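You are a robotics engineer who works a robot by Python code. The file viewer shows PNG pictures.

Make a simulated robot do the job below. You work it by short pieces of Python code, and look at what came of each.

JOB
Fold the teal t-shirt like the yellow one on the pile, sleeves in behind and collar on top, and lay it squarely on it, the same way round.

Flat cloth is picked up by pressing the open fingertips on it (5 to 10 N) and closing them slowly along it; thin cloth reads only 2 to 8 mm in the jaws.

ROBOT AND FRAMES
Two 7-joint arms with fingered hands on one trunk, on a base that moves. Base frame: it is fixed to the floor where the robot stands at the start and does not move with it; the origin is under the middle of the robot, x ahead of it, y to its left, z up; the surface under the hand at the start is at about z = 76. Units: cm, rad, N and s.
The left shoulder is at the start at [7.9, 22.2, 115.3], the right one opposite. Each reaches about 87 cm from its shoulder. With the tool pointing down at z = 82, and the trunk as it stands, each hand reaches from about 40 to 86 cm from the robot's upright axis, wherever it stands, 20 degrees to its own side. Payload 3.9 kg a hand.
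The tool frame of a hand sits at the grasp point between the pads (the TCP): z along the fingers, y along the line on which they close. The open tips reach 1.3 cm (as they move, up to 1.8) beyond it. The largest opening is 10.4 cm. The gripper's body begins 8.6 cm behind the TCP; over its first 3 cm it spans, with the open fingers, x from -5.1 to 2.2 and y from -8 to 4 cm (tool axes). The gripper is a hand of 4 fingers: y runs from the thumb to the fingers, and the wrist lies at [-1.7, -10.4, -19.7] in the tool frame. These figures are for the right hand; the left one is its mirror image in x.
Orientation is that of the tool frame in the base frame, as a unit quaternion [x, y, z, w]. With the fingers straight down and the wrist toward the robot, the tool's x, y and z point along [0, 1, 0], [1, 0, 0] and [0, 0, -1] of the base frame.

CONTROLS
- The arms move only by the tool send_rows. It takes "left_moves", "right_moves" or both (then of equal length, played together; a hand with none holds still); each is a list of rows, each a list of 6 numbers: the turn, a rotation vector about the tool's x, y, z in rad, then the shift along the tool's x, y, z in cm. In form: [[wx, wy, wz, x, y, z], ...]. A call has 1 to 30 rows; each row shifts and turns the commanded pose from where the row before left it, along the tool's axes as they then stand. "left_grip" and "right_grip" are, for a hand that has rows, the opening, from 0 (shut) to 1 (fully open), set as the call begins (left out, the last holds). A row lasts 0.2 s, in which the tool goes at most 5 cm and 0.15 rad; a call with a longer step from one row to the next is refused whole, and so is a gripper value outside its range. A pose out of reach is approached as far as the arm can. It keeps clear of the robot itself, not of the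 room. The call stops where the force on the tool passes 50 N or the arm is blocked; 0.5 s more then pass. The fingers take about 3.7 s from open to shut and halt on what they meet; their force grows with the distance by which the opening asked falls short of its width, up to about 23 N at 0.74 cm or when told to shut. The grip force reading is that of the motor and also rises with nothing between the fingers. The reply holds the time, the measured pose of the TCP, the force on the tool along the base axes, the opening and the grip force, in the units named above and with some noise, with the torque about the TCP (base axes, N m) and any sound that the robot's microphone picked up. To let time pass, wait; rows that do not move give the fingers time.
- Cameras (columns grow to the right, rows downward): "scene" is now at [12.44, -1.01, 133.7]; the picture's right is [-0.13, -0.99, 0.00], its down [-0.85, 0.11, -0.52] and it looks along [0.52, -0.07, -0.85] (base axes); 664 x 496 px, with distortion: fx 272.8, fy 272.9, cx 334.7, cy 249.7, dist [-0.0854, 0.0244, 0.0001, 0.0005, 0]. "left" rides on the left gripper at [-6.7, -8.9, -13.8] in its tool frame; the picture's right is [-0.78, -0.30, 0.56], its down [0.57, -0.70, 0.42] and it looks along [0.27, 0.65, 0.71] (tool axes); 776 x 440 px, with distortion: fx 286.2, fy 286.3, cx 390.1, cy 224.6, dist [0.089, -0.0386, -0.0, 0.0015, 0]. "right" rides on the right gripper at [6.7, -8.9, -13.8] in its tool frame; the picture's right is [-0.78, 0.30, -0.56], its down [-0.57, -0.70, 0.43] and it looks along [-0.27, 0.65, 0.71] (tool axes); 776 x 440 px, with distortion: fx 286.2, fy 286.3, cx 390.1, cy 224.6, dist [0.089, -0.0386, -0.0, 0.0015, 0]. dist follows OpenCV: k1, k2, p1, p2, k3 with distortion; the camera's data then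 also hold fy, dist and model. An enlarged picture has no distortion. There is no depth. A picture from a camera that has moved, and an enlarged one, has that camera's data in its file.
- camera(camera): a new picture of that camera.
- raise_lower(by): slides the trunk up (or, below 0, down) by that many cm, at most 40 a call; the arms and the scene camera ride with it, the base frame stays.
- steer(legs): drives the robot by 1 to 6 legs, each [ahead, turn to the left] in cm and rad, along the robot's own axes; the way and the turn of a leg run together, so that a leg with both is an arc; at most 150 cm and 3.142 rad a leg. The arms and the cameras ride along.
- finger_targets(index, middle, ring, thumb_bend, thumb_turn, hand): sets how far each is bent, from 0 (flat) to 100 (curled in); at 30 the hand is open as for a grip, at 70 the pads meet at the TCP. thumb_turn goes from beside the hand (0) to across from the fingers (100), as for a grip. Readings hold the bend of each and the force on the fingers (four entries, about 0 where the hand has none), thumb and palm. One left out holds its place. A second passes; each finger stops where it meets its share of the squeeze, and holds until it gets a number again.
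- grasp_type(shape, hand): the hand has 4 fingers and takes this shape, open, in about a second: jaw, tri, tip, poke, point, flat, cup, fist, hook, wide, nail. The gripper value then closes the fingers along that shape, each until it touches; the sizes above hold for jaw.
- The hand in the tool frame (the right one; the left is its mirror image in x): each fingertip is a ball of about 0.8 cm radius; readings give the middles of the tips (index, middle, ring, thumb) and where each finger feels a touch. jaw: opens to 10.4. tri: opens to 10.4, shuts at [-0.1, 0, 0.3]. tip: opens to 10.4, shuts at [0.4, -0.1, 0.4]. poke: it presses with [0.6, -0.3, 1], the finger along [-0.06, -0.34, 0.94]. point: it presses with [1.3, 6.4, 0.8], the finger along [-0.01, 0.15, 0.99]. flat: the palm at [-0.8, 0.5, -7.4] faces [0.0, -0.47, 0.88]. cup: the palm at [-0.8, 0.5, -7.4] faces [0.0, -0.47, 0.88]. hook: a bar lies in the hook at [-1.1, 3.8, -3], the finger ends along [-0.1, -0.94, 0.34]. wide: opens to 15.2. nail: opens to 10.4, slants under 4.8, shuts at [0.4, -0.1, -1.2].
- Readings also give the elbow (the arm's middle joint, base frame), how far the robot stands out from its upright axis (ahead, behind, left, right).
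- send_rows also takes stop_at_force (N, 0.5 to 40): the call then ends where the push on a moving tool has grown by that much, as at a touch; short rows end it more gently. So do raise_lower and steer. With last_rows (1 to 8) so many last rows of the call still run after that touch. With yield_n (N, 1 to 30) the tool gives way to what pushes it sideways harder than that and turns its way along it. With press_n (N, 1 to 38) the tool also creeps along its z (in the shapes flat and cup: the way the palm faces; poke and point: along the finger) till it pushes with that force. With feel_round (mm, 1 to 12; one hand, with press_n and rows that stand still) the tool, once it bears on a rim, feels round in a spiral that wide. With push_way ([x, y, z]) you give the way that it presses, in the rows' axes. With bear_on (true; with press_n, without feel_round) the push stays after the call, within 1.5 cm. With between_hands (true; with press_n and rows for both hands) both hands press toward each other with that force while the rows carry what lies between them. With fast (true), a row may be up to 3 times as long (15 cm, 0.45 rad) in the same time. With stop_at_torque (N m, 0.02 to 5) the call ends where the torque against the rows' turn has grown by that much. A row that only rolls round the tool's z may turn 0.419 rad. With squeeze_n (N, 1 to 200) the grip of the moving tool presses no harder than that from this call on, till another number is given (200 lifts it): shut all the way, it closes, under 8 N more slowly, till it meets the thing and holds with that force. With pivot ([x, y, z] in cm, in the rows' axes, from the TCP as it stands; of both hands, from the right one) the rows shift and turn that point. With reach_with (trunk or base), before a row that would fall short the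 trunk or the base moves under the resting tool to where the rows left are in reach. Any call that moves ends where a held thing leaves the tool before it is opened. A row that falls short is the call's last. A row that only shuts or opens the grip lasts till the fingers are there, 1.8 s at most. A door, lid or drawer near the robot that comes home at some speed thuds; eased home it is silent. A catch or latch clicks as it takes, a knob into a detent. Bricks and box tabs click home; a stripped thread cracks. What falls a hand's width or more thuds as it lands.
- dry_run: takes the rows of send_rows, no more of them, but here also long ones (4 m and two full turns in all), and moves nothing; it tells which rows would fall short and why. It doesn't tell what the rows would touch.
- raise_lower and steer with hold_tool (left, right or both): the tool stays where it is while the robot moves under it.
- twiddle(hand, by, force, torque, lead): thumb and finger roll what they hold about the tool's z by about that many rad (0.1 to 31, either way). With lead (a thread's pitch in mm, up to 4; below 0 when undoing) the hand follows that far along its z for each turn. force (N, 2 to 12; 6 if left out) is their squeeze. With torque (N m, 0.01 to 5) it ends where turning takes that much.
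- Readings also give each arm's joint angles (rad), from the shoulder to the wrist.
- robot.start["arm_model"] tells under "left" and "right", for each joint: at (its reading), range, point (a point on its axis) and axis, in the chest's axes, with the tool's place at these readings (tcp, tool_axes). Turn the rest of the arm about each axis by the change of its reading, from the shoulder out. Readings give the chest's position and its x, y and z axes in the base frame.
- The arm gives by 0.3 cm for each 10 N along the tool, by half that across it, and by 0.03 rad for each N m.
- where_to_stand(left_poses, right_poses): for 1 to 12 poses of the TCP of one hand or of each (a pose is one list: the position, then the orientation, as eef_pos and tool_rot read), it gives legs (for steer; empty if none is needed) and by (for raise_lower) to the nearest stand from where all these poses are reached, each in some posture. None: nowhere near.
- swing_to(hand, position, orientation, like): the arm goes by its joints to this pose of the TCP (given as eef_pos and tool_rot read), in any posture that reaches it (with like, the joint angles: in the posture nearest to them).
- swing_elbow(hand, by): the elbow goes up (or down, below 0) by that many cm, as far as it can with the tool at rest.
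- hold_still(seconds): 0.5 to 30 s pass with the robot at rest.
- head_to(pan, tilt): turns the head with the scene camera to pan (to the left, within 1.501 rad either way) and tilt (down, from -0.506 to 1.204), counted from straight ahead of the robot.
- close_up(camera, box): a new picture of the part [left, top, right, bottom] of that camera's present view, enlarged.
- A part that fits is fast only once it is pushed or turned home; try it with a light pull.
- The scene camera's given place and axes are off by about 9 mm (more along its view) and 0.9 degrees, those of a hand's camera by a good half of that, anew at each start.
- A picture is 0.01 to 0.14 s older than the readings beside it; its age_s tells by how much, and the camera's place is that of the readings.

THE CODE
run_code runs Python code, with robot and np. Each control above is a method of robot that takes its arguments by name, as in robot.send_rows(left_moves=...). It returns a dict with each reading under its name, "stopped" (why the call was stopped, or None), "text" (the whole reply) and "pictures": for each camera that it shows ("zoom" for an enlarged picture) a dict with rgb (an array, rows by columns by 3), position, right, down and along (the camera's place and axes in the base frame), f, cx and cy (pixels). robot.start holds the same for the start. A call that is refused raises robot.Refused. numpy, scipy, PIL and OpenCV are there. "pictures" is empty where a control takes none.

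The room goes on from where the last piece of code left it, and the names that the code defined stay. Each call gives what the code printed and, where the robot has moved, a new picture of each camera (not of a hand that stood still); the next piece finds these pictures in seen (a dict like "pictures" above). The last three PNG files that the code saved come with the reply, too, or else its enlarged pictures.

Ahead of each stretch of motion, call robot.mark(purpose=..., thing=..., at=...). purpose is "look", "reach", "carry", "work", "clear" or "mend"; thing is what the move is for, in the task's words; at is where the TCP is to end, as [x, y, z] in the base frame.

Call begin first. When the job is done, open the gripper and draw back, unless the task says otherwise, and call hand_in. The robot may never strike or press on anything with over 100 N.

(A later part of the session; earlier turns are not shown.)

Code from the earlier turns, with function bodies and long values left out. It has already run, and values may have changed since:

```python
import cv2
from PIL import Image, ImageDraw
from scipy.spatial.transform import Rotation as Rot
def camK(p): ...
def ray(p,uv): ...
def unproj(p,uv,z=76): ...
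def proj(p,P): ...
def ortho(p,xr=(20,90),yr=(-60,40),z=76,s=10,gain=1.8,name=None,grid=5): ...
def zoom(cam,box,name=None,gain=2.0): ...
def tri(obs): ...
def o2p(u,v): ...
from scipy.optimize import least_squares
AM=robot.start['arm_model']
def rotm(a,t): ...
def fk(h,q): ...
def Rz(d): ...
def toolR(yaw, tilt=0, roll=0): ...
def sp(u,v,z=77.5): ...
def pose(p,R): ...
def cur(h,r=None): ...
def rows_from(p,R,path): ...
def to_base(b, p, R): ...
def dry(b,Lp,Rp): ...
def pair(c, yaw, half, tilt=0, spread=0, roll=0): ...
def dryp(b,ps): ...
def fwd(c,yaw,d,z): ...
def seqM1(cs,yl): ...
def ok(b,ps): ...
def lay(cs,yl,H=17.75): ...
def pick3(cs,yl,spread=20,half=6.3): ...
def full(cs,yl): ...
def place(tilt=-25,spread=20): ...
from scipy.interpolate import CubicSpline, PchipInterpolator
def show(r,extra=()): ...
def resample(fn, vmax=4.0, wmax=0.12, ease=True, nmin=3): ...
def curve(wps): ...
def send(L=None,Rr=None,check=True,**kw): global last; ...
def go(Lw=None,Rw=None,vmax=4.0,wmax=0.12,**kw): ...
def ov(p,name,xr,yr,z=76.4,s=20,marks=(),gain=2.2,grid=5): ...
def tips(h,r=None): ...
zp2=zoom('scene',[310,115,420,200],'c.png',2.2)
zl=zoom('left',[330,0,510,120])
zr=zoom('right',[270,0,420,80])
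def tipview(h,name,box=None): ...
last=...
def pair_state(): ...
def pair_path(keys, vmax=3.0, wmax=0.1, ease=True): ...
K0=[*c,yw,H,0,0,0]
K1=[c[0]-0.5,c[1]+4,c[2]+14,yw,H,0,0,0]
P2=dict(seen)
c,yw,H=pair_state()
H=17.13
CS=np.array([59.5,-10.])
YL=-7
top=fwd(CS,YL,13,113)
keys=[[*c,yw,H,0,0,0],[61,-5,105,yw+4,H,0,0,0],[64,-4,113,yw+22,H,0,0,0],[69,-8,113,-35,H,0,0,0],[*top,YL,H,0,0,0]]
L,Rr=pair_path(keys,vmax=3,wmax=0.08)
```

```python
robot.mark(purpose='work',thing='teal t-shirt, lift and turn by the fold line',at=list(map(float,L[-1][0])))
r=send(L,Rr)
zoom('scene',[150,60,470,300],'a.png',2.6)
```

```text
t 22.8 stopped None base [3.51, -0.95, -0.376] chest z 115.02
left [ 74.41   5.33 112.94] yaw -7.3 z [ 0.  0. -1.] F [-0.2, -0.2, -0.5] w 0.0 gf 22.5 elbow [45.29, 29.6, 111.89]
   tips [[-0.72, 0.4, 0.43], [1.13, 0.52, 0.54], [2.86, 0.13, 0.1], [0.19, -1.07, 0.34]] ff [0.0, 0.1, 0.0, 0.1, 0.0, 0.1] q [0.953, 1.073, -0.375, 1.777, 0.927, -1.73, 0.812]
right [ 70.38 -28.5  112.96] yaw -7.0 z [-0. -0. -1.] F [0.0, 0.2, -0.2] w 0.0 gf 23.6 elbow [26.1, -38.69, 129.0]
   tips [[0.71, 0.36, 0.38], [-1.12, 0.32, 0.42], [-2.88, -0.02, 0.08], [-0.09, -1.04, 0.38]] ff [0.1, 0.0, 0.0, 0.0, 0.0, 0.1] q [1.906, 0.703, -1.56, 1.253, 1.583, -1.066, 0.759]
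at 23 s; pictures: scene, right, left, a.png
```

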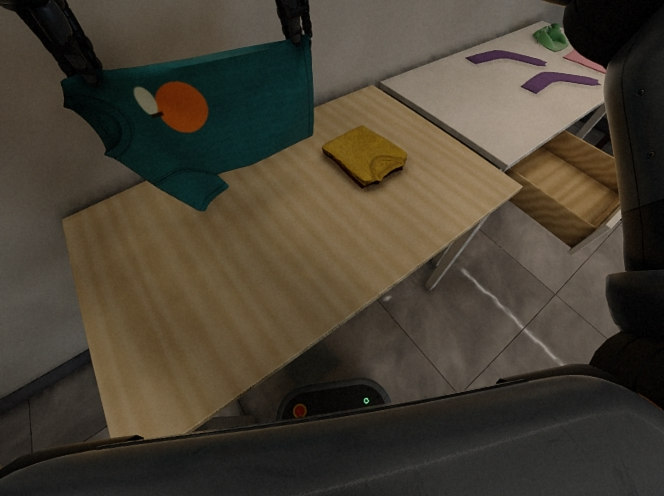

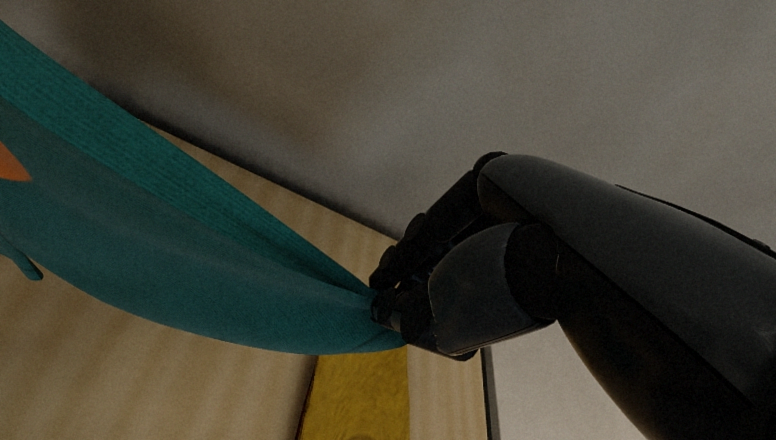

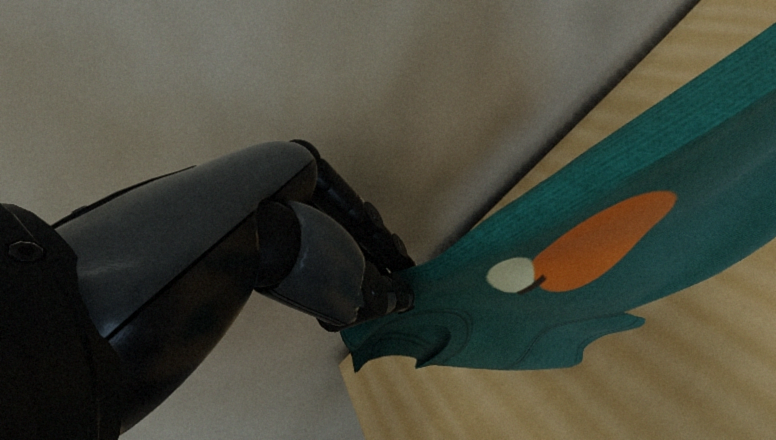

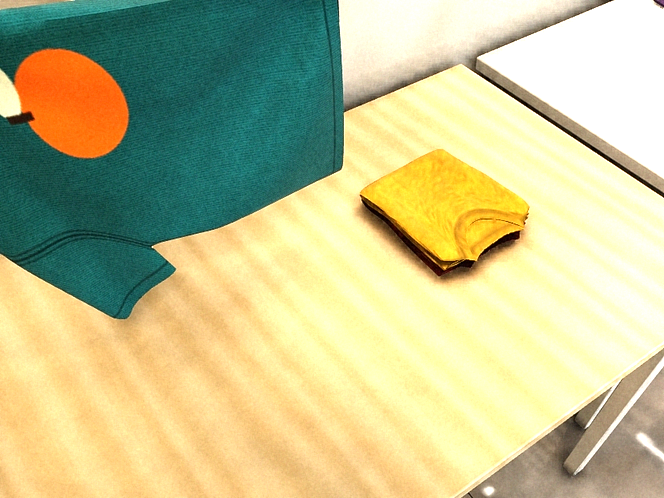

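```python
def planeview(p,o,a,b,ar,br,s=15,gain=2.6,name=None,grid=5):
    W=int((ar[1]-ar[0])*s);Hh=int((br[1]-br[0])*s)
    u,v=np.meshgrid(np.arange(W),np.arange(Hh))
    P=np.array(o)+(ar[0]+u/s)[...,None]*np.array(a)+(br[1]-v/s)[...,None]*np.array(b)
    uv=proj(p,P.reshape(-1,3)).astype(np.float32).reshape(Hh,W,2)
    im=np.clip(cv2.remap(p['rgb'],uv[...,0],uv[...,1],cv2.INTER_CUBIC).astype(float)*gain,0,255).astype(np.uint8)
    I=Image.fromarray(im);D=ImageDraw.Draw(I,'RGBA')
    for x in range(int(np.ceil(ar[0]/grid))*grid,int(ar[1])+1,grid):
        D.line([((x-ar[0])*s,0),((x-ar[0])*s,Hh)],fill=(255,255,255,70));D.text(((x-ar[0])*s+2,2),str(x),fill=(255,0,0,255))
    for y in range(int(np.ceil(br[0]/grid))*grid,int(br[1])+1,grid):
        D.line([(0,(br[1]-y)*s),(W,(br[1]-y)*s)],fill=(255,255,255,70));D.text((2,(br[1]-y)*s),str(y),fill=(255,0,0,255))
    if name:I.save(name)
    return I
c,yw,H=pair_state();print(c,yw,H)
zz=zoom('scene',[40,10,340,235])
planeview(zz,[c[0],c[1],0],Rz(yw)@np.array([0,-1.,0]),[0,0,1],(-30,30),(72,120),name='a.png')
P3=dict(seen)
print('cuff low corner',tri([(seen['scene'],(228,186)),(seen['left'],(645,320)),(seen['right'],(42,277))]))
print('cuff tip',tri([(seen['scene'],(204,210)),(seen['left'],(582,362))]))
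print('stem',tri([(seen['scene'],(157,115)),(seen['left'],(540,282))]))
```

```text
[ 72.395 -11.585 112.95 ] -6.793348267705454 17.034595680555498
cuff low corner (array([69.20622056, -6.77323608, 85.81514474]), [0.39, 0.59, 0.46])
cuff tip (array([69.83236937,  0.82258973, 80.35375231]), [0.54, 0.54])
stem (array([ 71.58626568,  -0.78992239, 105.52915219]), [0.71, 0.71])
at 25 s; pictures: a.png
```

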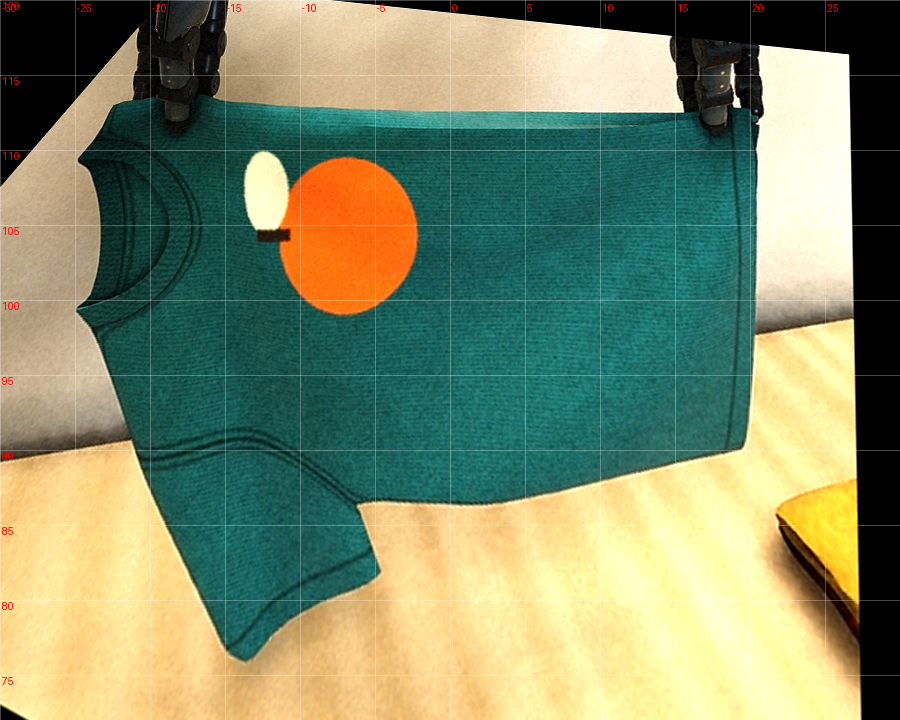

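```python
H=17.1
keys=[[*c,yw,H,0,0,0],[*fwd(CS,YL,11.5,110),YL,H,0,0,0],[*fwd(CS,YL,2,101.5),YL,H,0,0,0],[*fwd(CS,YL,-6,94.6),YL,H,0,0,0],[*fwd(CS,YL,-9,93.2),YL,H,0,0,0]]
L,Rr=pair_path(keys,vmax=2.0,wmax=0.08);print(len(L))
robot.mark(purpose='work',thing='teal t-shirt, lay the first side down behind',at=list(map(float,L[-1][0])))
r=send(L,Rr)
if r: zz=zoom('scene',[40,100,360,340],'a.png',2.6)
```

```text
18
t 29.3 stopped None base [3.51, -0.95, -0.376] chest z 115.13
left [52.61  7.86 93.26] yaw -6.3 z [-0. -0. -1.] F [-0.3, -0.3, 0.2] w 0.0 gf 23.1 elbow [21.29, 16.93, 86.2]
   tips [[-0.72, 0.4, 0.43], [1.13, 0.52, 0.54], [2.86, 0.13, 0.1], [0.19, -1.07, 0.34]] ff [0.0, 0.1, 0.0, 0.0, 0.0, 0.0] q [0.007, 0.035, -0.134, 2.508, -0.218, -1.904, 0.278]
right [ 48.43 -25.92  93.25] yaw -7.1 z [-0. -0. -1.] F [0.0, 0.3, -0.3] w 0.0 gf 22.8 elbow [14.79, -50.08, 124.38]
   tips [[0.71, 0.36, 0.38], [-1.12, 0.32, 0.42], [-2.88, -0.02, 0.08], [-0.09, -1.04, 0.38]] ff [0.0, 0.0, 0.1, 0.1, 0.1, 0.0] q [1.649, 1.222, -1.808, 2.342, 0.803, -0.967, 1.534]
at 29 s; pictures: scene, right, left, a.png
```

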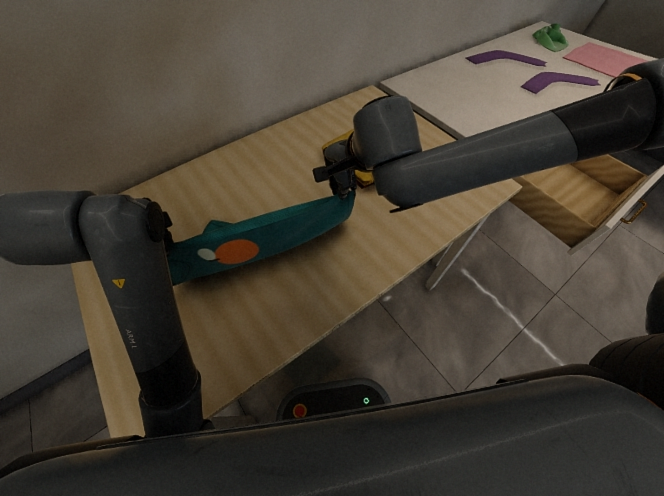

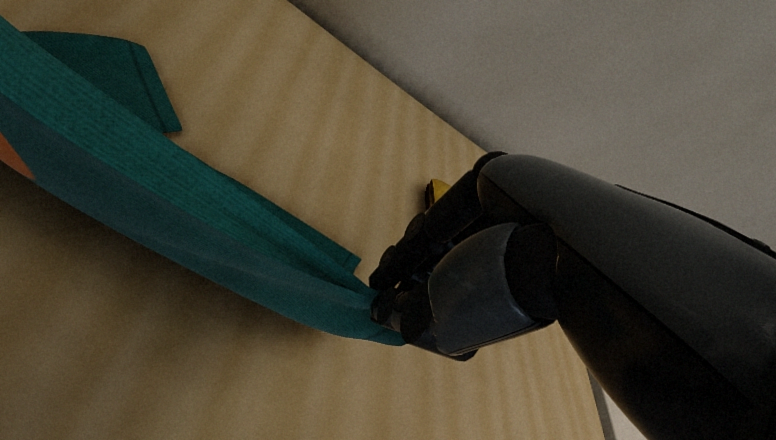

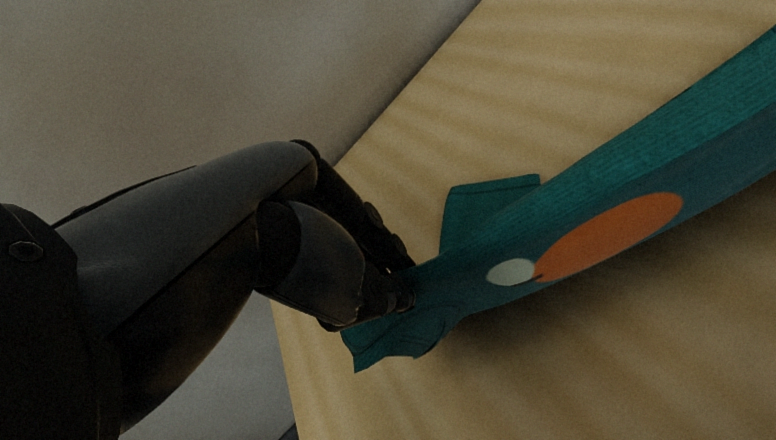

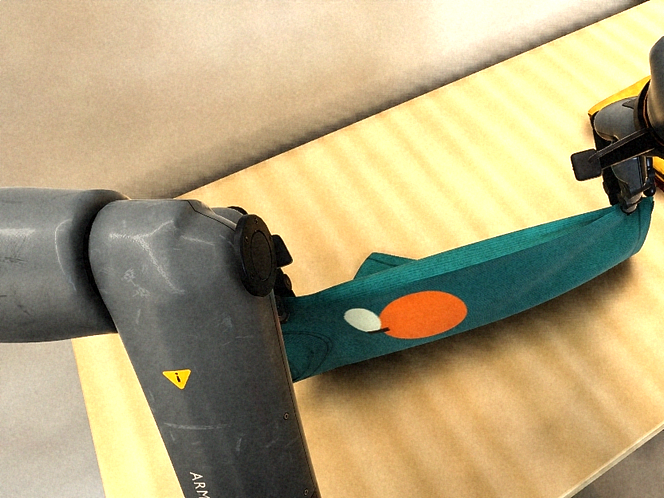

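```python
P4=dict(seen)
f=Rz(YL)@np.array([1.,0,0]);lt=Rz(YL)@np.array([0,1.,0]);C3=np.array([CS[0],CS[1],0])
def sv(p,name,z=76.3,fr=(-15,15),lr=(-28,28),s=16,gain=2.6):
    # view in the strip frame: up = away from robot, left = left
    return planeview(p,C3+[0,0,z],-lt,f,lr,fr,s,gain,name)
A=sv(seen['left'],None);B=sv(seen['right'],None)
I=Image.new('RGB',(A.width,2*A.height));I.paste(A,(0,0));I.paste(B,(0,A.height));I.save('a.png')
zoom('right',[150,120,430,360],'b.png',3.5)
zoom('scene',[290,170,380,250],'c.png',3)
```

```text
at 29 s; pictures: a.png, b.png, c.png
```

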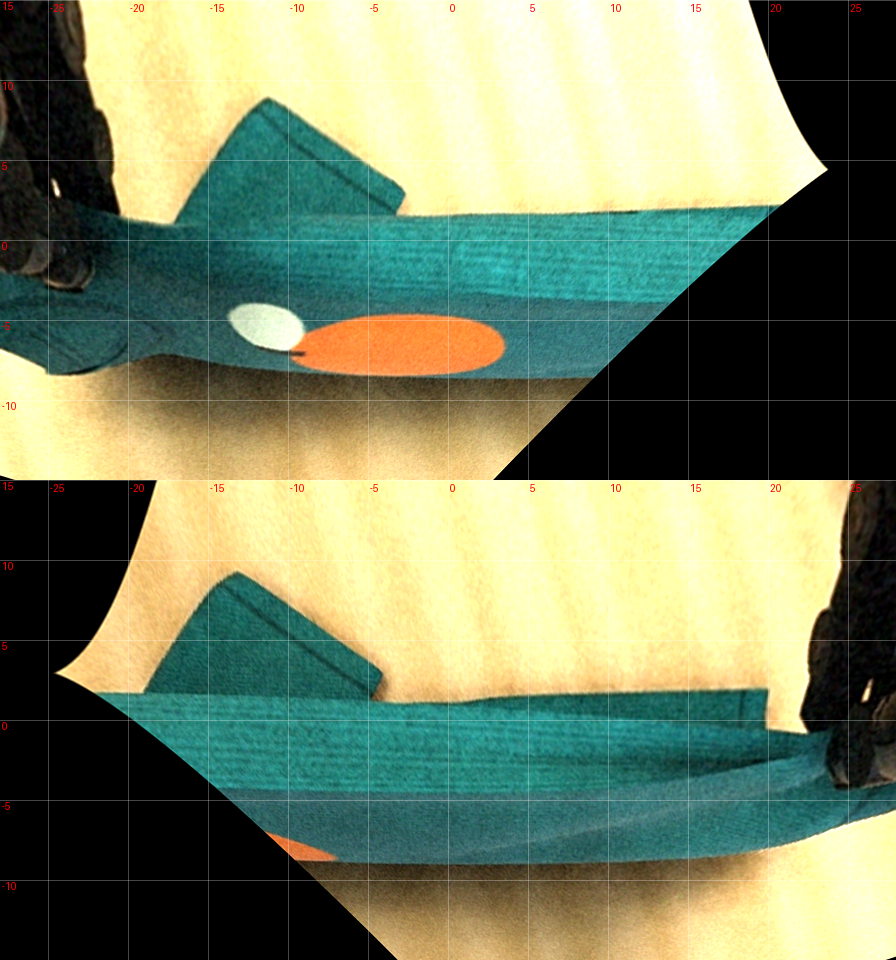

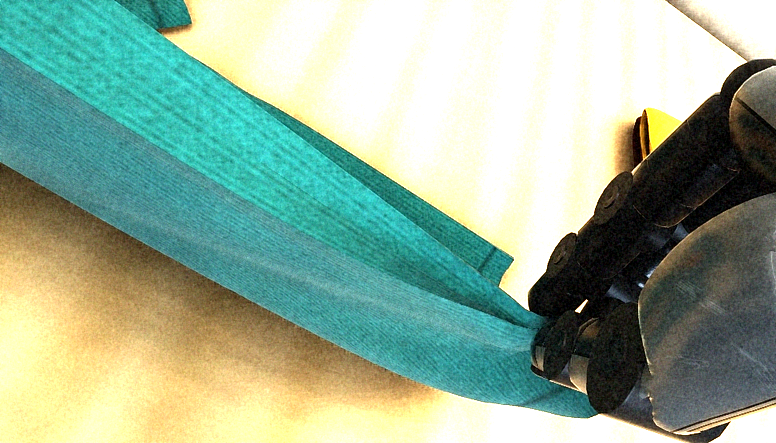

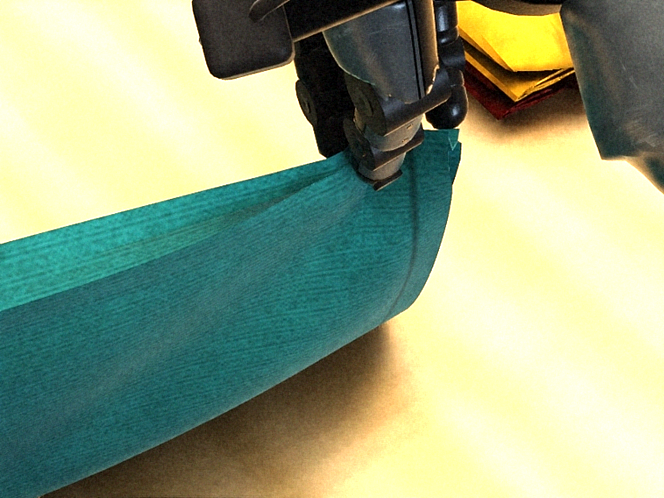

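```python
def chest(r=None):
    r=r or last;return np.array(r['chest position'],float),np.array(r['chest axes'],float).T
def track(h,path,q=None,ch=None):
    cp,cR=ch or chest();q=np.array(q if q is not None else last[h+'_joint angles'],float);lo,hi=np.array(AM[h]['range']).T;out=[]
    for p,R in path:
        pt=cR.T@(p-cp);Rt=cR.T@R;q0=np.clip(q,lo+1e-4,hi-1e-4)
        def e(x):
            a,b,_=fk(h,x);return np.r_[a-pt,30*Rot.from_matrix(Rt.T@b).as_rotvec(),0.3*(x-q0)]
        s=least_squares(e,q0,bounds=(lo,hi),max_nfev=25);q=s.x;out.append((q,cR@fk(h,q)[2][3]+cp,np.linalg.norm(s.fun[:6])))
    return out
c,yw,_=pair_state();Y2=-3.5
keys=[[*c,yw,H,0,0,0],[*fwd(CS,YL,-5,91.8),-6,H,-6,0,0],[*fwd(CS,YL,0,87.3),-4.5,H,-17,0,0],[*fwd(CS,YL,4.5,82.3),Y2,H,-25,0,0],[*fwd(CS,YL,8.0,79.2),Y2,H,-27,0,0]]
L,Rr=pair_path(keys,vmax=1.8,wmax=0.08);print(len(L))
for q,e,err in track('left',L): print(np.round(e,1),round(err,2))
print(robot.dry_run(left_moves=rows_from(*cur('left'),L),right_moves=rows_from(*cur('right'),Rr))['text'])
```

```text
15
[21.9 16.7 86.3] 0.0
[23.2 16.3 86.5] 0.0
[24.7 15.9 86.8] 0.0
[26.  15.5 87.2] 0.0
[27.2 15.2 87.5] 0.0
[28.1 15.  87.8] 0.0
[29.  14.8 88.2] 0.0
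[29.9 14.7 88.6] 0.0
[30.8 14.5 88.9] 0.0
[31.7 14.4 89.4] 0.0
[32.5 14.3 89.8] 0.0
[33.4 14.3 90.3] 0.0
[34.4 14.2 90.9] 0.0
[35.1 14.1 91.4] 0.0
[35.4 14.1 91.6] 0.0
every row is in reach
left fingertips at the last pose, as now bent (base frame): [[68.7, 5.3, 78.7], [68.8, 7.1, 78.5], [68.8, 8.9, 79.1], [67.4, 6.2, 79.4]]
right fingertips at the last pose, as now bent (base frame): [[66.7, -27.3, 78.7], [66.5, -29.0, 78.7], [66.3, -30.8, 79.1], [65.5, -28.0, 79.4]]
at 29 s; pictures: scene
```

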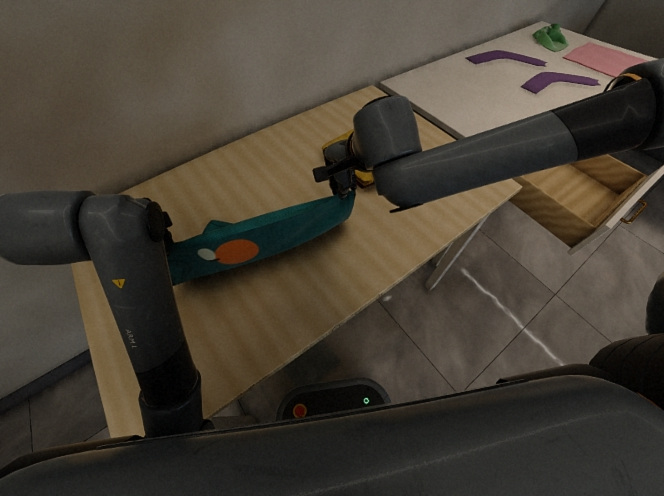

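```python
robot.mark(purpose='work',thing='teal t-shirt, fold both sides behind',at=list(map(float,L[-1][0])))
r=send(L,Rr)
if r:
    zz=zoom('scene',[110,130,370,300],'a.png',2.6)
    A=sv(seen['left'],None,z=77);B=sv(seen['right'],None,z=77)
    I=Image.new('RGB',(A.width,2*A.height));I.paste(A,(0,0));I.paste(B,(0,A.height));I.save('b.png')
    sv(zz,'c.png',z=77)
```

```text
t 33.0 stopped None base [3.51, -0.95, -0.376] chest z 115.12
left [68.54  5.96 79.27] yaw -3.8 z [-0.45  0.03 -0.89] F [-0.1, 0.2, -0.1] w 0.0 gf 23.3 elbow [36.01, 17.11, 91.8]
   tips [[-0.76, 0.29, 0.38], [1.13, 0.52, 0.54], [2.86, 0.13, 0.1], [0.19, -1.07, 0.34]] ff [0.0, 0.0, 0.1, 0.1, 0.0, 0.1] q [0.473, 0.267, 0.0, 1.475, 0.213, -1.768, 0.412]
right [ 66.4  -27.91  79.21] yaw -3.5 z [-0.45  0.03 -0.89] F [-0.3, 0.4, 0.0] w 0.0 gf 23.4 elbow [31.9, -28.4, 110.69]
   tips [[0.71, 0.36, 0.38], [-1.12, 0.32, 0.42], [-2.88, -0.02, 0.08], [-0.09, -1.04, 0.38]] ff [0.0, 0.0, 0.1, 0.0, 0.1, 0.0] q [1.435, 0.124, -1.606, 0.482, 1.712, -1.101, 0.312]
at 33 s; pictures: scene, right, left, a.png, b.png, c.png
```

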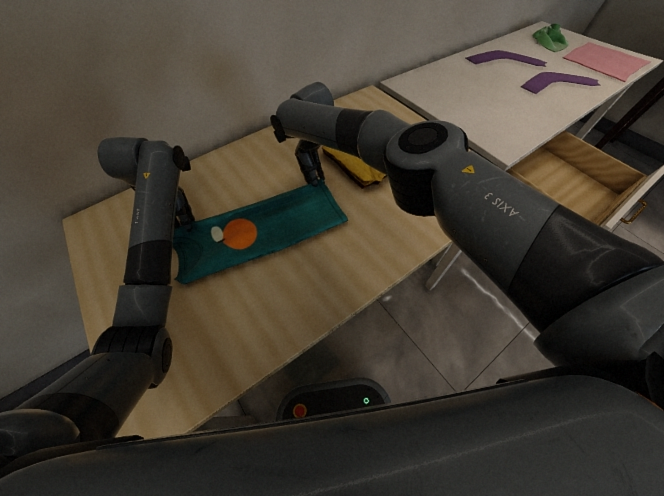

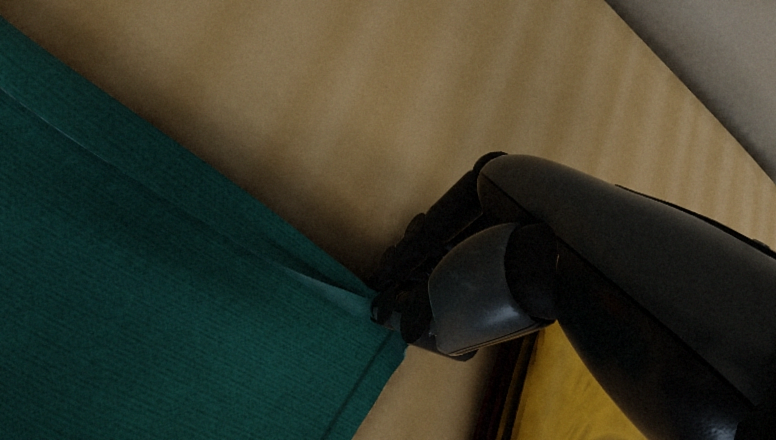

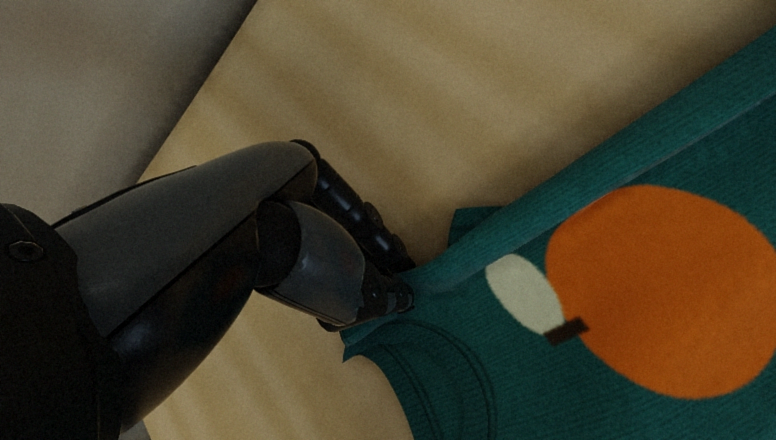

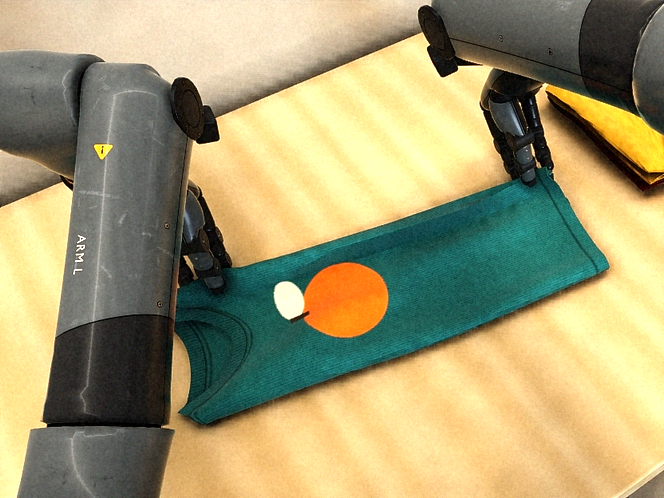

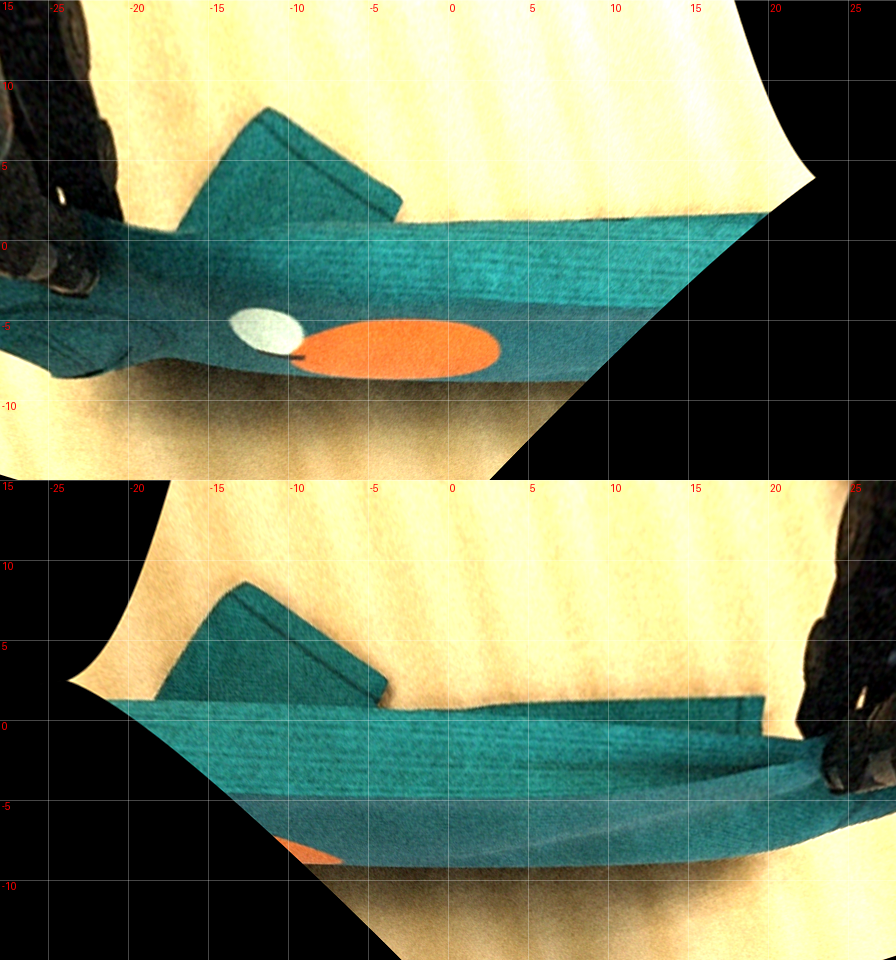

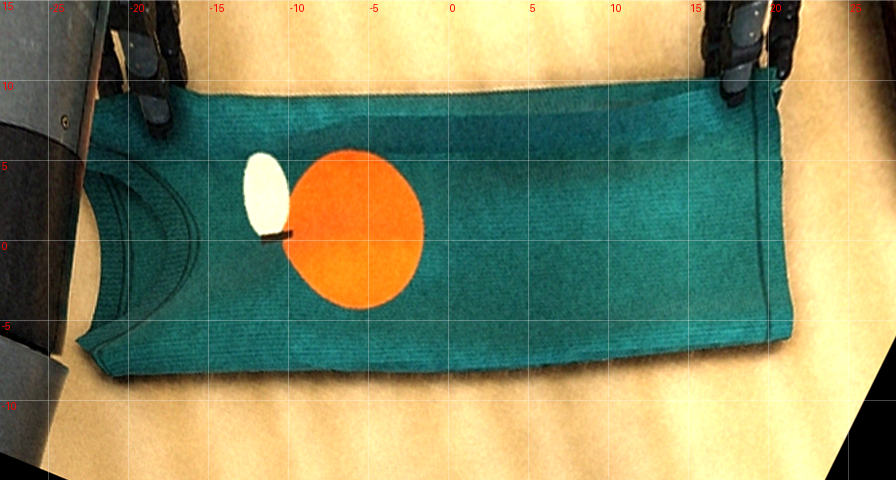

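```python
P5=dict(seen)
A=sv(seen['left'],None,z=76.7);B=sv(seen['right'],None,z=76.7)
I=Image.new('RGB',(A.width,2*A.height));I.paste(A,(0,0));I.paste(B,(0,A.height));I.save('a.png')
zoom('scene',[160,215,250,300],'b.png',3.2)
zoom('scene',[280,165,370,245],'c.png',3.2)
def sf(p): p=np.array(p)-C3;return np.round([p@f,-p@lt,p[2]],1)
X,e=tri([(seen['left'],(567,332)),(zz,(297,317))]);print('stem',sf(X),e)
```

```text
stem [  0.2 -10.4  77.2] [0.5, 0.5]
at 35 s; pictures: a.png, b.png, c.png
```

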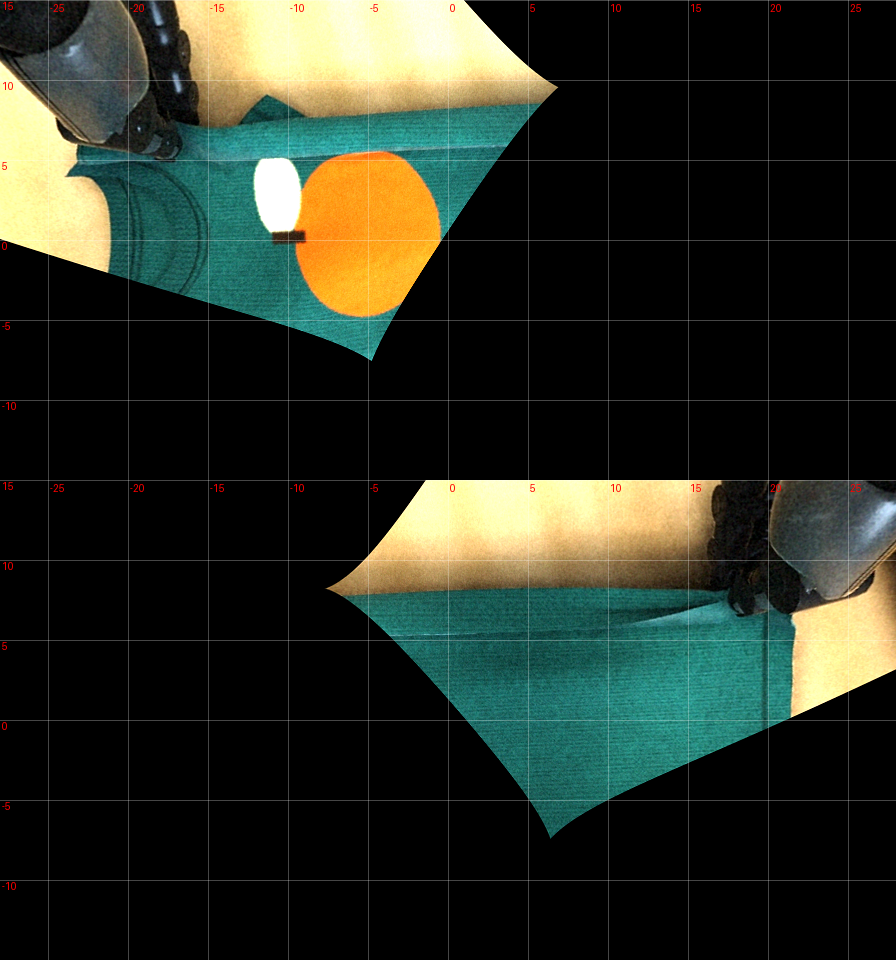

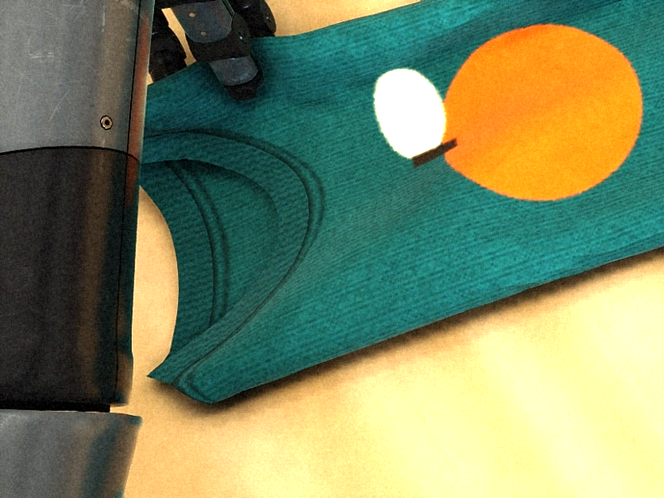

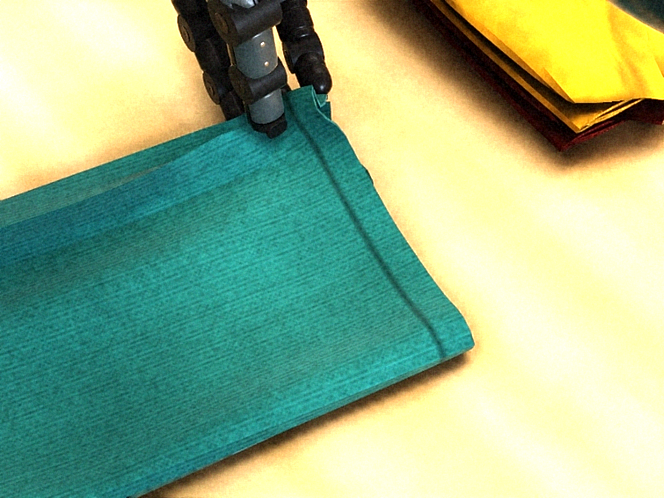

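```python
(pl,Rl),(pr,Rr_)=cur('left'),cur('right')
f2=Rz(-4)@np.array([1.,0,0])
tl=pl+2.2*f2;tl[2]=78.2;tr=pr+1.4*f2;tr[2]=78.5
robot.mark(purpose='work',thing='teal t-shirt, set the fold down',at=list(map(float,tl)))
r=go([(tl,Rl)],[(tr,Rr_)],vmax=1.0)
if r:
    robot.mark(purpose='clear',thing='teal t-shirt',at=list(map(float,tl+[2,0,8])))
    def away(h):
        p,R=cur(h);w=[(p,R)]*5
        ya=np.degrees(np.arctan2(R[1,1],R[0,1]))
        for d,z,t in ((0.4,0.5,-27),(1.1,1.6,-25),(1.9,3.2,-20),(2.3,5.2,-14),(2.3,7.2,-8),(2.2,8.2,-4)): w.append((p+d*f2+[0,0,z],toolR(ya,t)))
        return w
    r=send(away('left'),away('right'),left_grip=0.33,right_grip=0.33)
    zz=zoom('scene',[110,130,370,300],'a.png',2.6);sv(zz,'c.png',z=77)
```

```text
rows 5
NOT SENT right hand would fall short: row 2, 3, 4 (row 2: the arm is stretched; short by 0.4 cm and 0.0 rad; the last pose is in reach with the trunk moved by -10.0 cm; with reach_with the robot looks for a place from which the rows are in reach)
left fingertips at the last pose, as now bent (base frame): [[70.7, 5.1, 77.7], [71.0, 6.9, 77.4], [70.9, 8.7, 78.0], [69.6, 6.1, 78.3]]
right fingertips at the last pose, as now bent (base frame): [[68.1, -27.3, 78.0], [67.9, -29.1, 78.0], [67.7, -30.9, 78.4], [66.9, -28.1, 78.7]]
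at 35 s; pictures: scene
```

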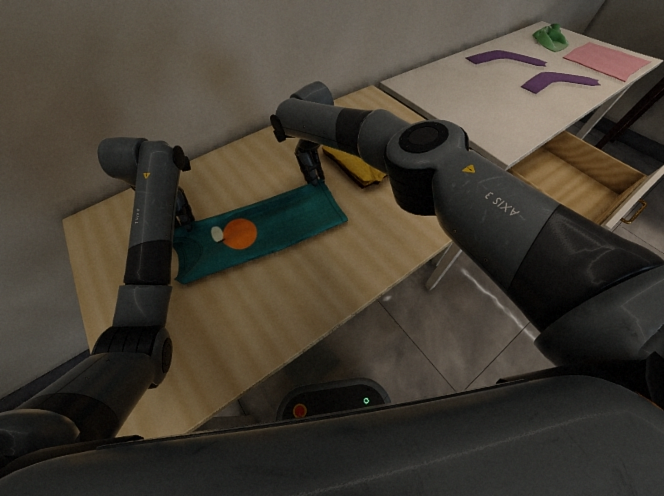

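```python
robot.mark(purpose='work',thing='teal t-shirt, set the fold down',at=list(map(float,tl)))
r=go([(tl,Rl)],[(tr,toolR(-3.5,-21))],vmax=1.0)
if r:
    robot.mark(purpose='clear',thing='teal t-shirt',at=list(map(float,tl+[2,0,8])))
    def away(h,t0):
        p,R=cur(h);w=[(p,R)]*5
        ya=np.degrees(np.arctan2(R[1,1],R[0,1]))
        for d,z,t in ((0.3,0.5,0.95),(0.9,1.6,0.8),(1.5,3.2,0.6),(1.8,5.2,0.35),(1.8,7.2,0.12),(1.7,8.2,0)): w.append((p+d*f2+[0,0,z],toolR(ya,t*t0)))
        return w
    r=send(away('left',-27),away('right',-21),left_grip=0.33,right_grip=0.33)
    zz=zoom('scene',[110,130,370,300],'a.png',2.6);sv(zz,'c.png',z=77)
```

```text
rows 5
t 36.6 stopped None base [3.51, -0.95, -0.376] chest z 115.11
left [70.73  5.77 78.22] yaw -3.7 z [-0.45  0.03 -0.89] F [-0.5, 0.0, -0.2] w 0.0 gf 22.9 elbow [37.6, 16.7, 92.9]
   tips [[-0.76, 0.29, 0.38], [1.13, 0.52, 0.54], [2.86, 0.13, 0.1], [0.19, -1.07, 0.34]] ff [0.1, 0.0, 0.0, 0.0, 0.1, 0.0] q [0.534, 0.284, -0.005, 1.346, 0.229, -1.7, 0.4]
right [ 67.9  -27.98  78.54] yaw -3.4 z [-0.35  0.02 -0.94] F [-0.4, 0.0, 0.0] w 0.0 gf 22.7 elbow [31.4, -31.41, 111.31]
   tips [[0.71, 0.36, 0.38], [-1.12, 0.32, 0.42], [-2.88, -0.02, 0.08], [-0.09, -1.04, 0.38]] ff [0.0, 0.0, 0.0, 0.0, 0.0, 0.0] q [1.431, 0.23, -1.655, 0.688, 1.641, -0.953, 0.449]
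t 40.2 stopped None base [3.51, -0.95, -0.376] chest z 115.08
left [72.45  5.67 86.42] yaw -3.9 z [ 0.  0. -1.] F [-0.2, 0.1, 0.0] w 3.39 gf 0.1 elbow [33.32, 19.11, 89.98]
   tips [[-0.92, 2.47, 0.37], [1.11, 2.6, 0.54], [3.27, 2.47, 0.04], [0.02, -2.58, 0.36]] ff [0.0, 0.0, 0.1, 0.0, 0.0, 0.1] q [0.353, 0.281, -0.033, 1.773, 0.035, -1.513, 0.45]
right [ 69.6  -28.15  86.71] yaw -3.0 z [ 0. -0. -1.] F [-0.2, -0.1, -0.3] w 3.51 gf 0.0 elbow [28.01, -40.2, 119.1]
   tips [[0.95, 2.51, 0.35], [-1.08, 2.48, 0.45], [-3.18, 2.48, 0.11], [0.04, -2.63, 0.3]] ff [0.0, 0.0, 0.1, 0.0, 0.0, 0.0] q [1.606, 0.618, -1.857, 1.356, 1.178, -0.616, 1.091]
at 40 s; pictures: scene, right, left, a.png, c.png
```

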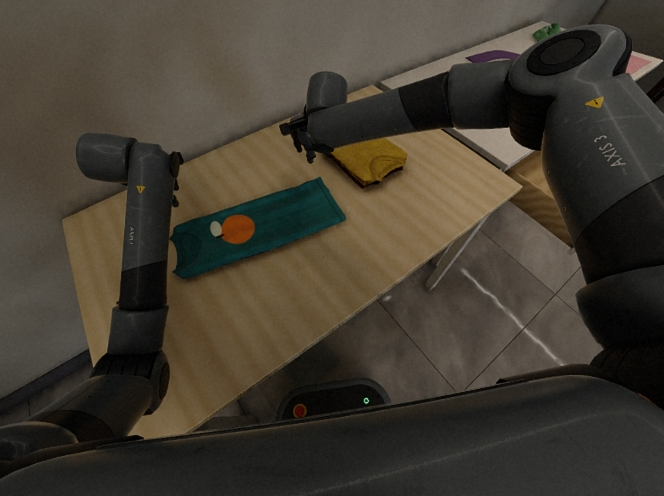

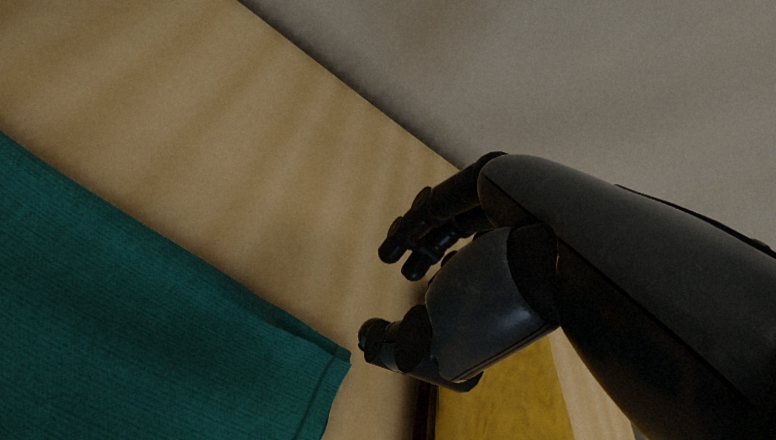

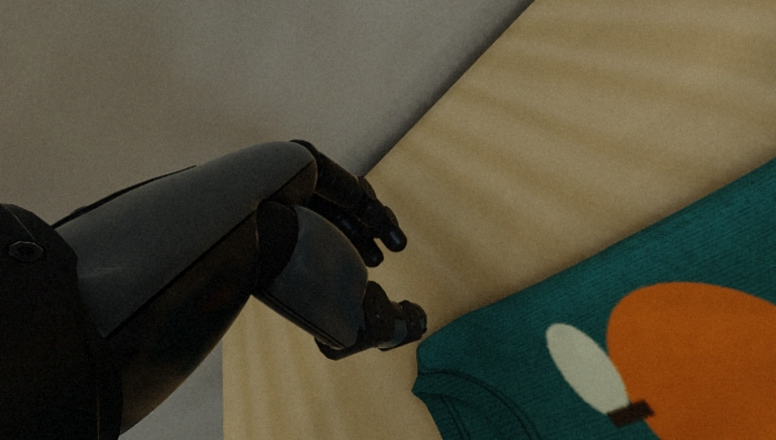

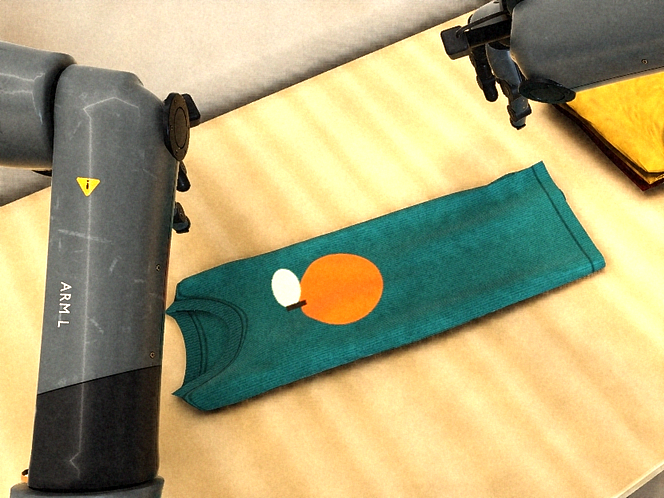

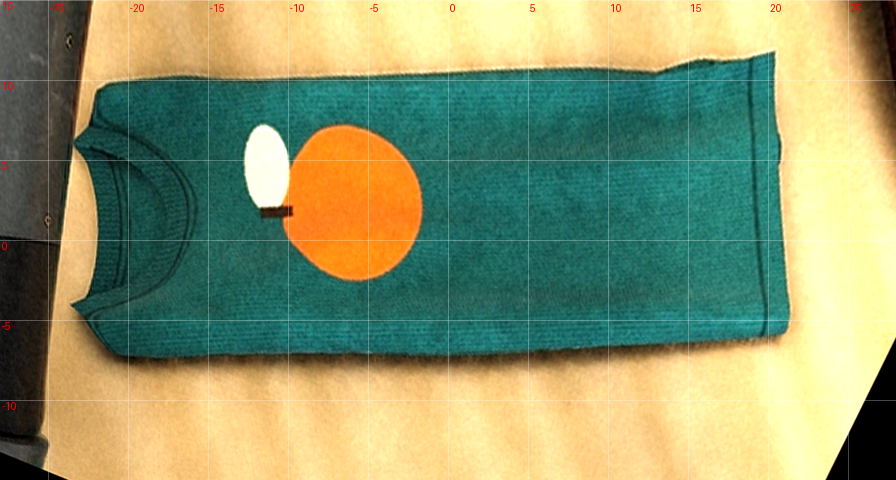

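```python
P6=dict(seen)
Y={'tipL':[(zp2,(420,390)),(zr,(598,250))],'tipR':[(zp2,(556,298)),(zr,(703,148))],'shL':[(zp2,(322,390)),(zr,(462,192))],'hemL':[(zp2,(325,418)),(zr,(453,264))],
   'redhemL':[(zp2,(311,435)),(zr,(373,307))],'farL':[(zp2,(82,200)),(zl,(208,330))],'farR':[(zp2,(315,68)),(zl,(104,170))]}
for k,o in Y.items(): X,e=tri(o);print(k,np.round(X,1),e)
ov(zp2,'a.png',(50,88),(-65,-30),z=80,s=20,gain=2.0)
A=ov(P2['left'],None,(50,88),(-65,-30),z=80,s=14,gain=2.2);B=ov(P2['right'],None,(50,88),(-65,-30),z=80,s=14,gain=2.2)
I=Image.new('RGB',(2*A.width,A.height));I.paste(A,(0,0));I.paste(B,(A.width,0));I.save('b.png')
A=sv(seen['left'],None,z=76.9);B=sv(seen['right'],None,z=76.9)
I=Image.new('RGB',(A.width,2*A.height));I.paste(A,(0,0));I.paste(B,(0,A.height));I.save('c.png')
```

```text
tipL [ 57.3 -45.3  78.5] [0.12, 0.12]
tipR [ 59.2 -55.2  78.4] [0.02, 0.02]
shL [ 59.2 -40.6  79.2] [0.15, 0.15]
hemL [ 58.6 -40.5  77.9] [0.15, 0.15]
redhemL [ 59.8 -40.7  75.5] [0.16, 0.16]
farL [ 76.8 -36.6  79.3] [0.33, 0.33]
farR [ 80.2 -53.6  79.3] [0.44, 0.44]
at 40 s; pictures: a.png, b.png, c.png
```

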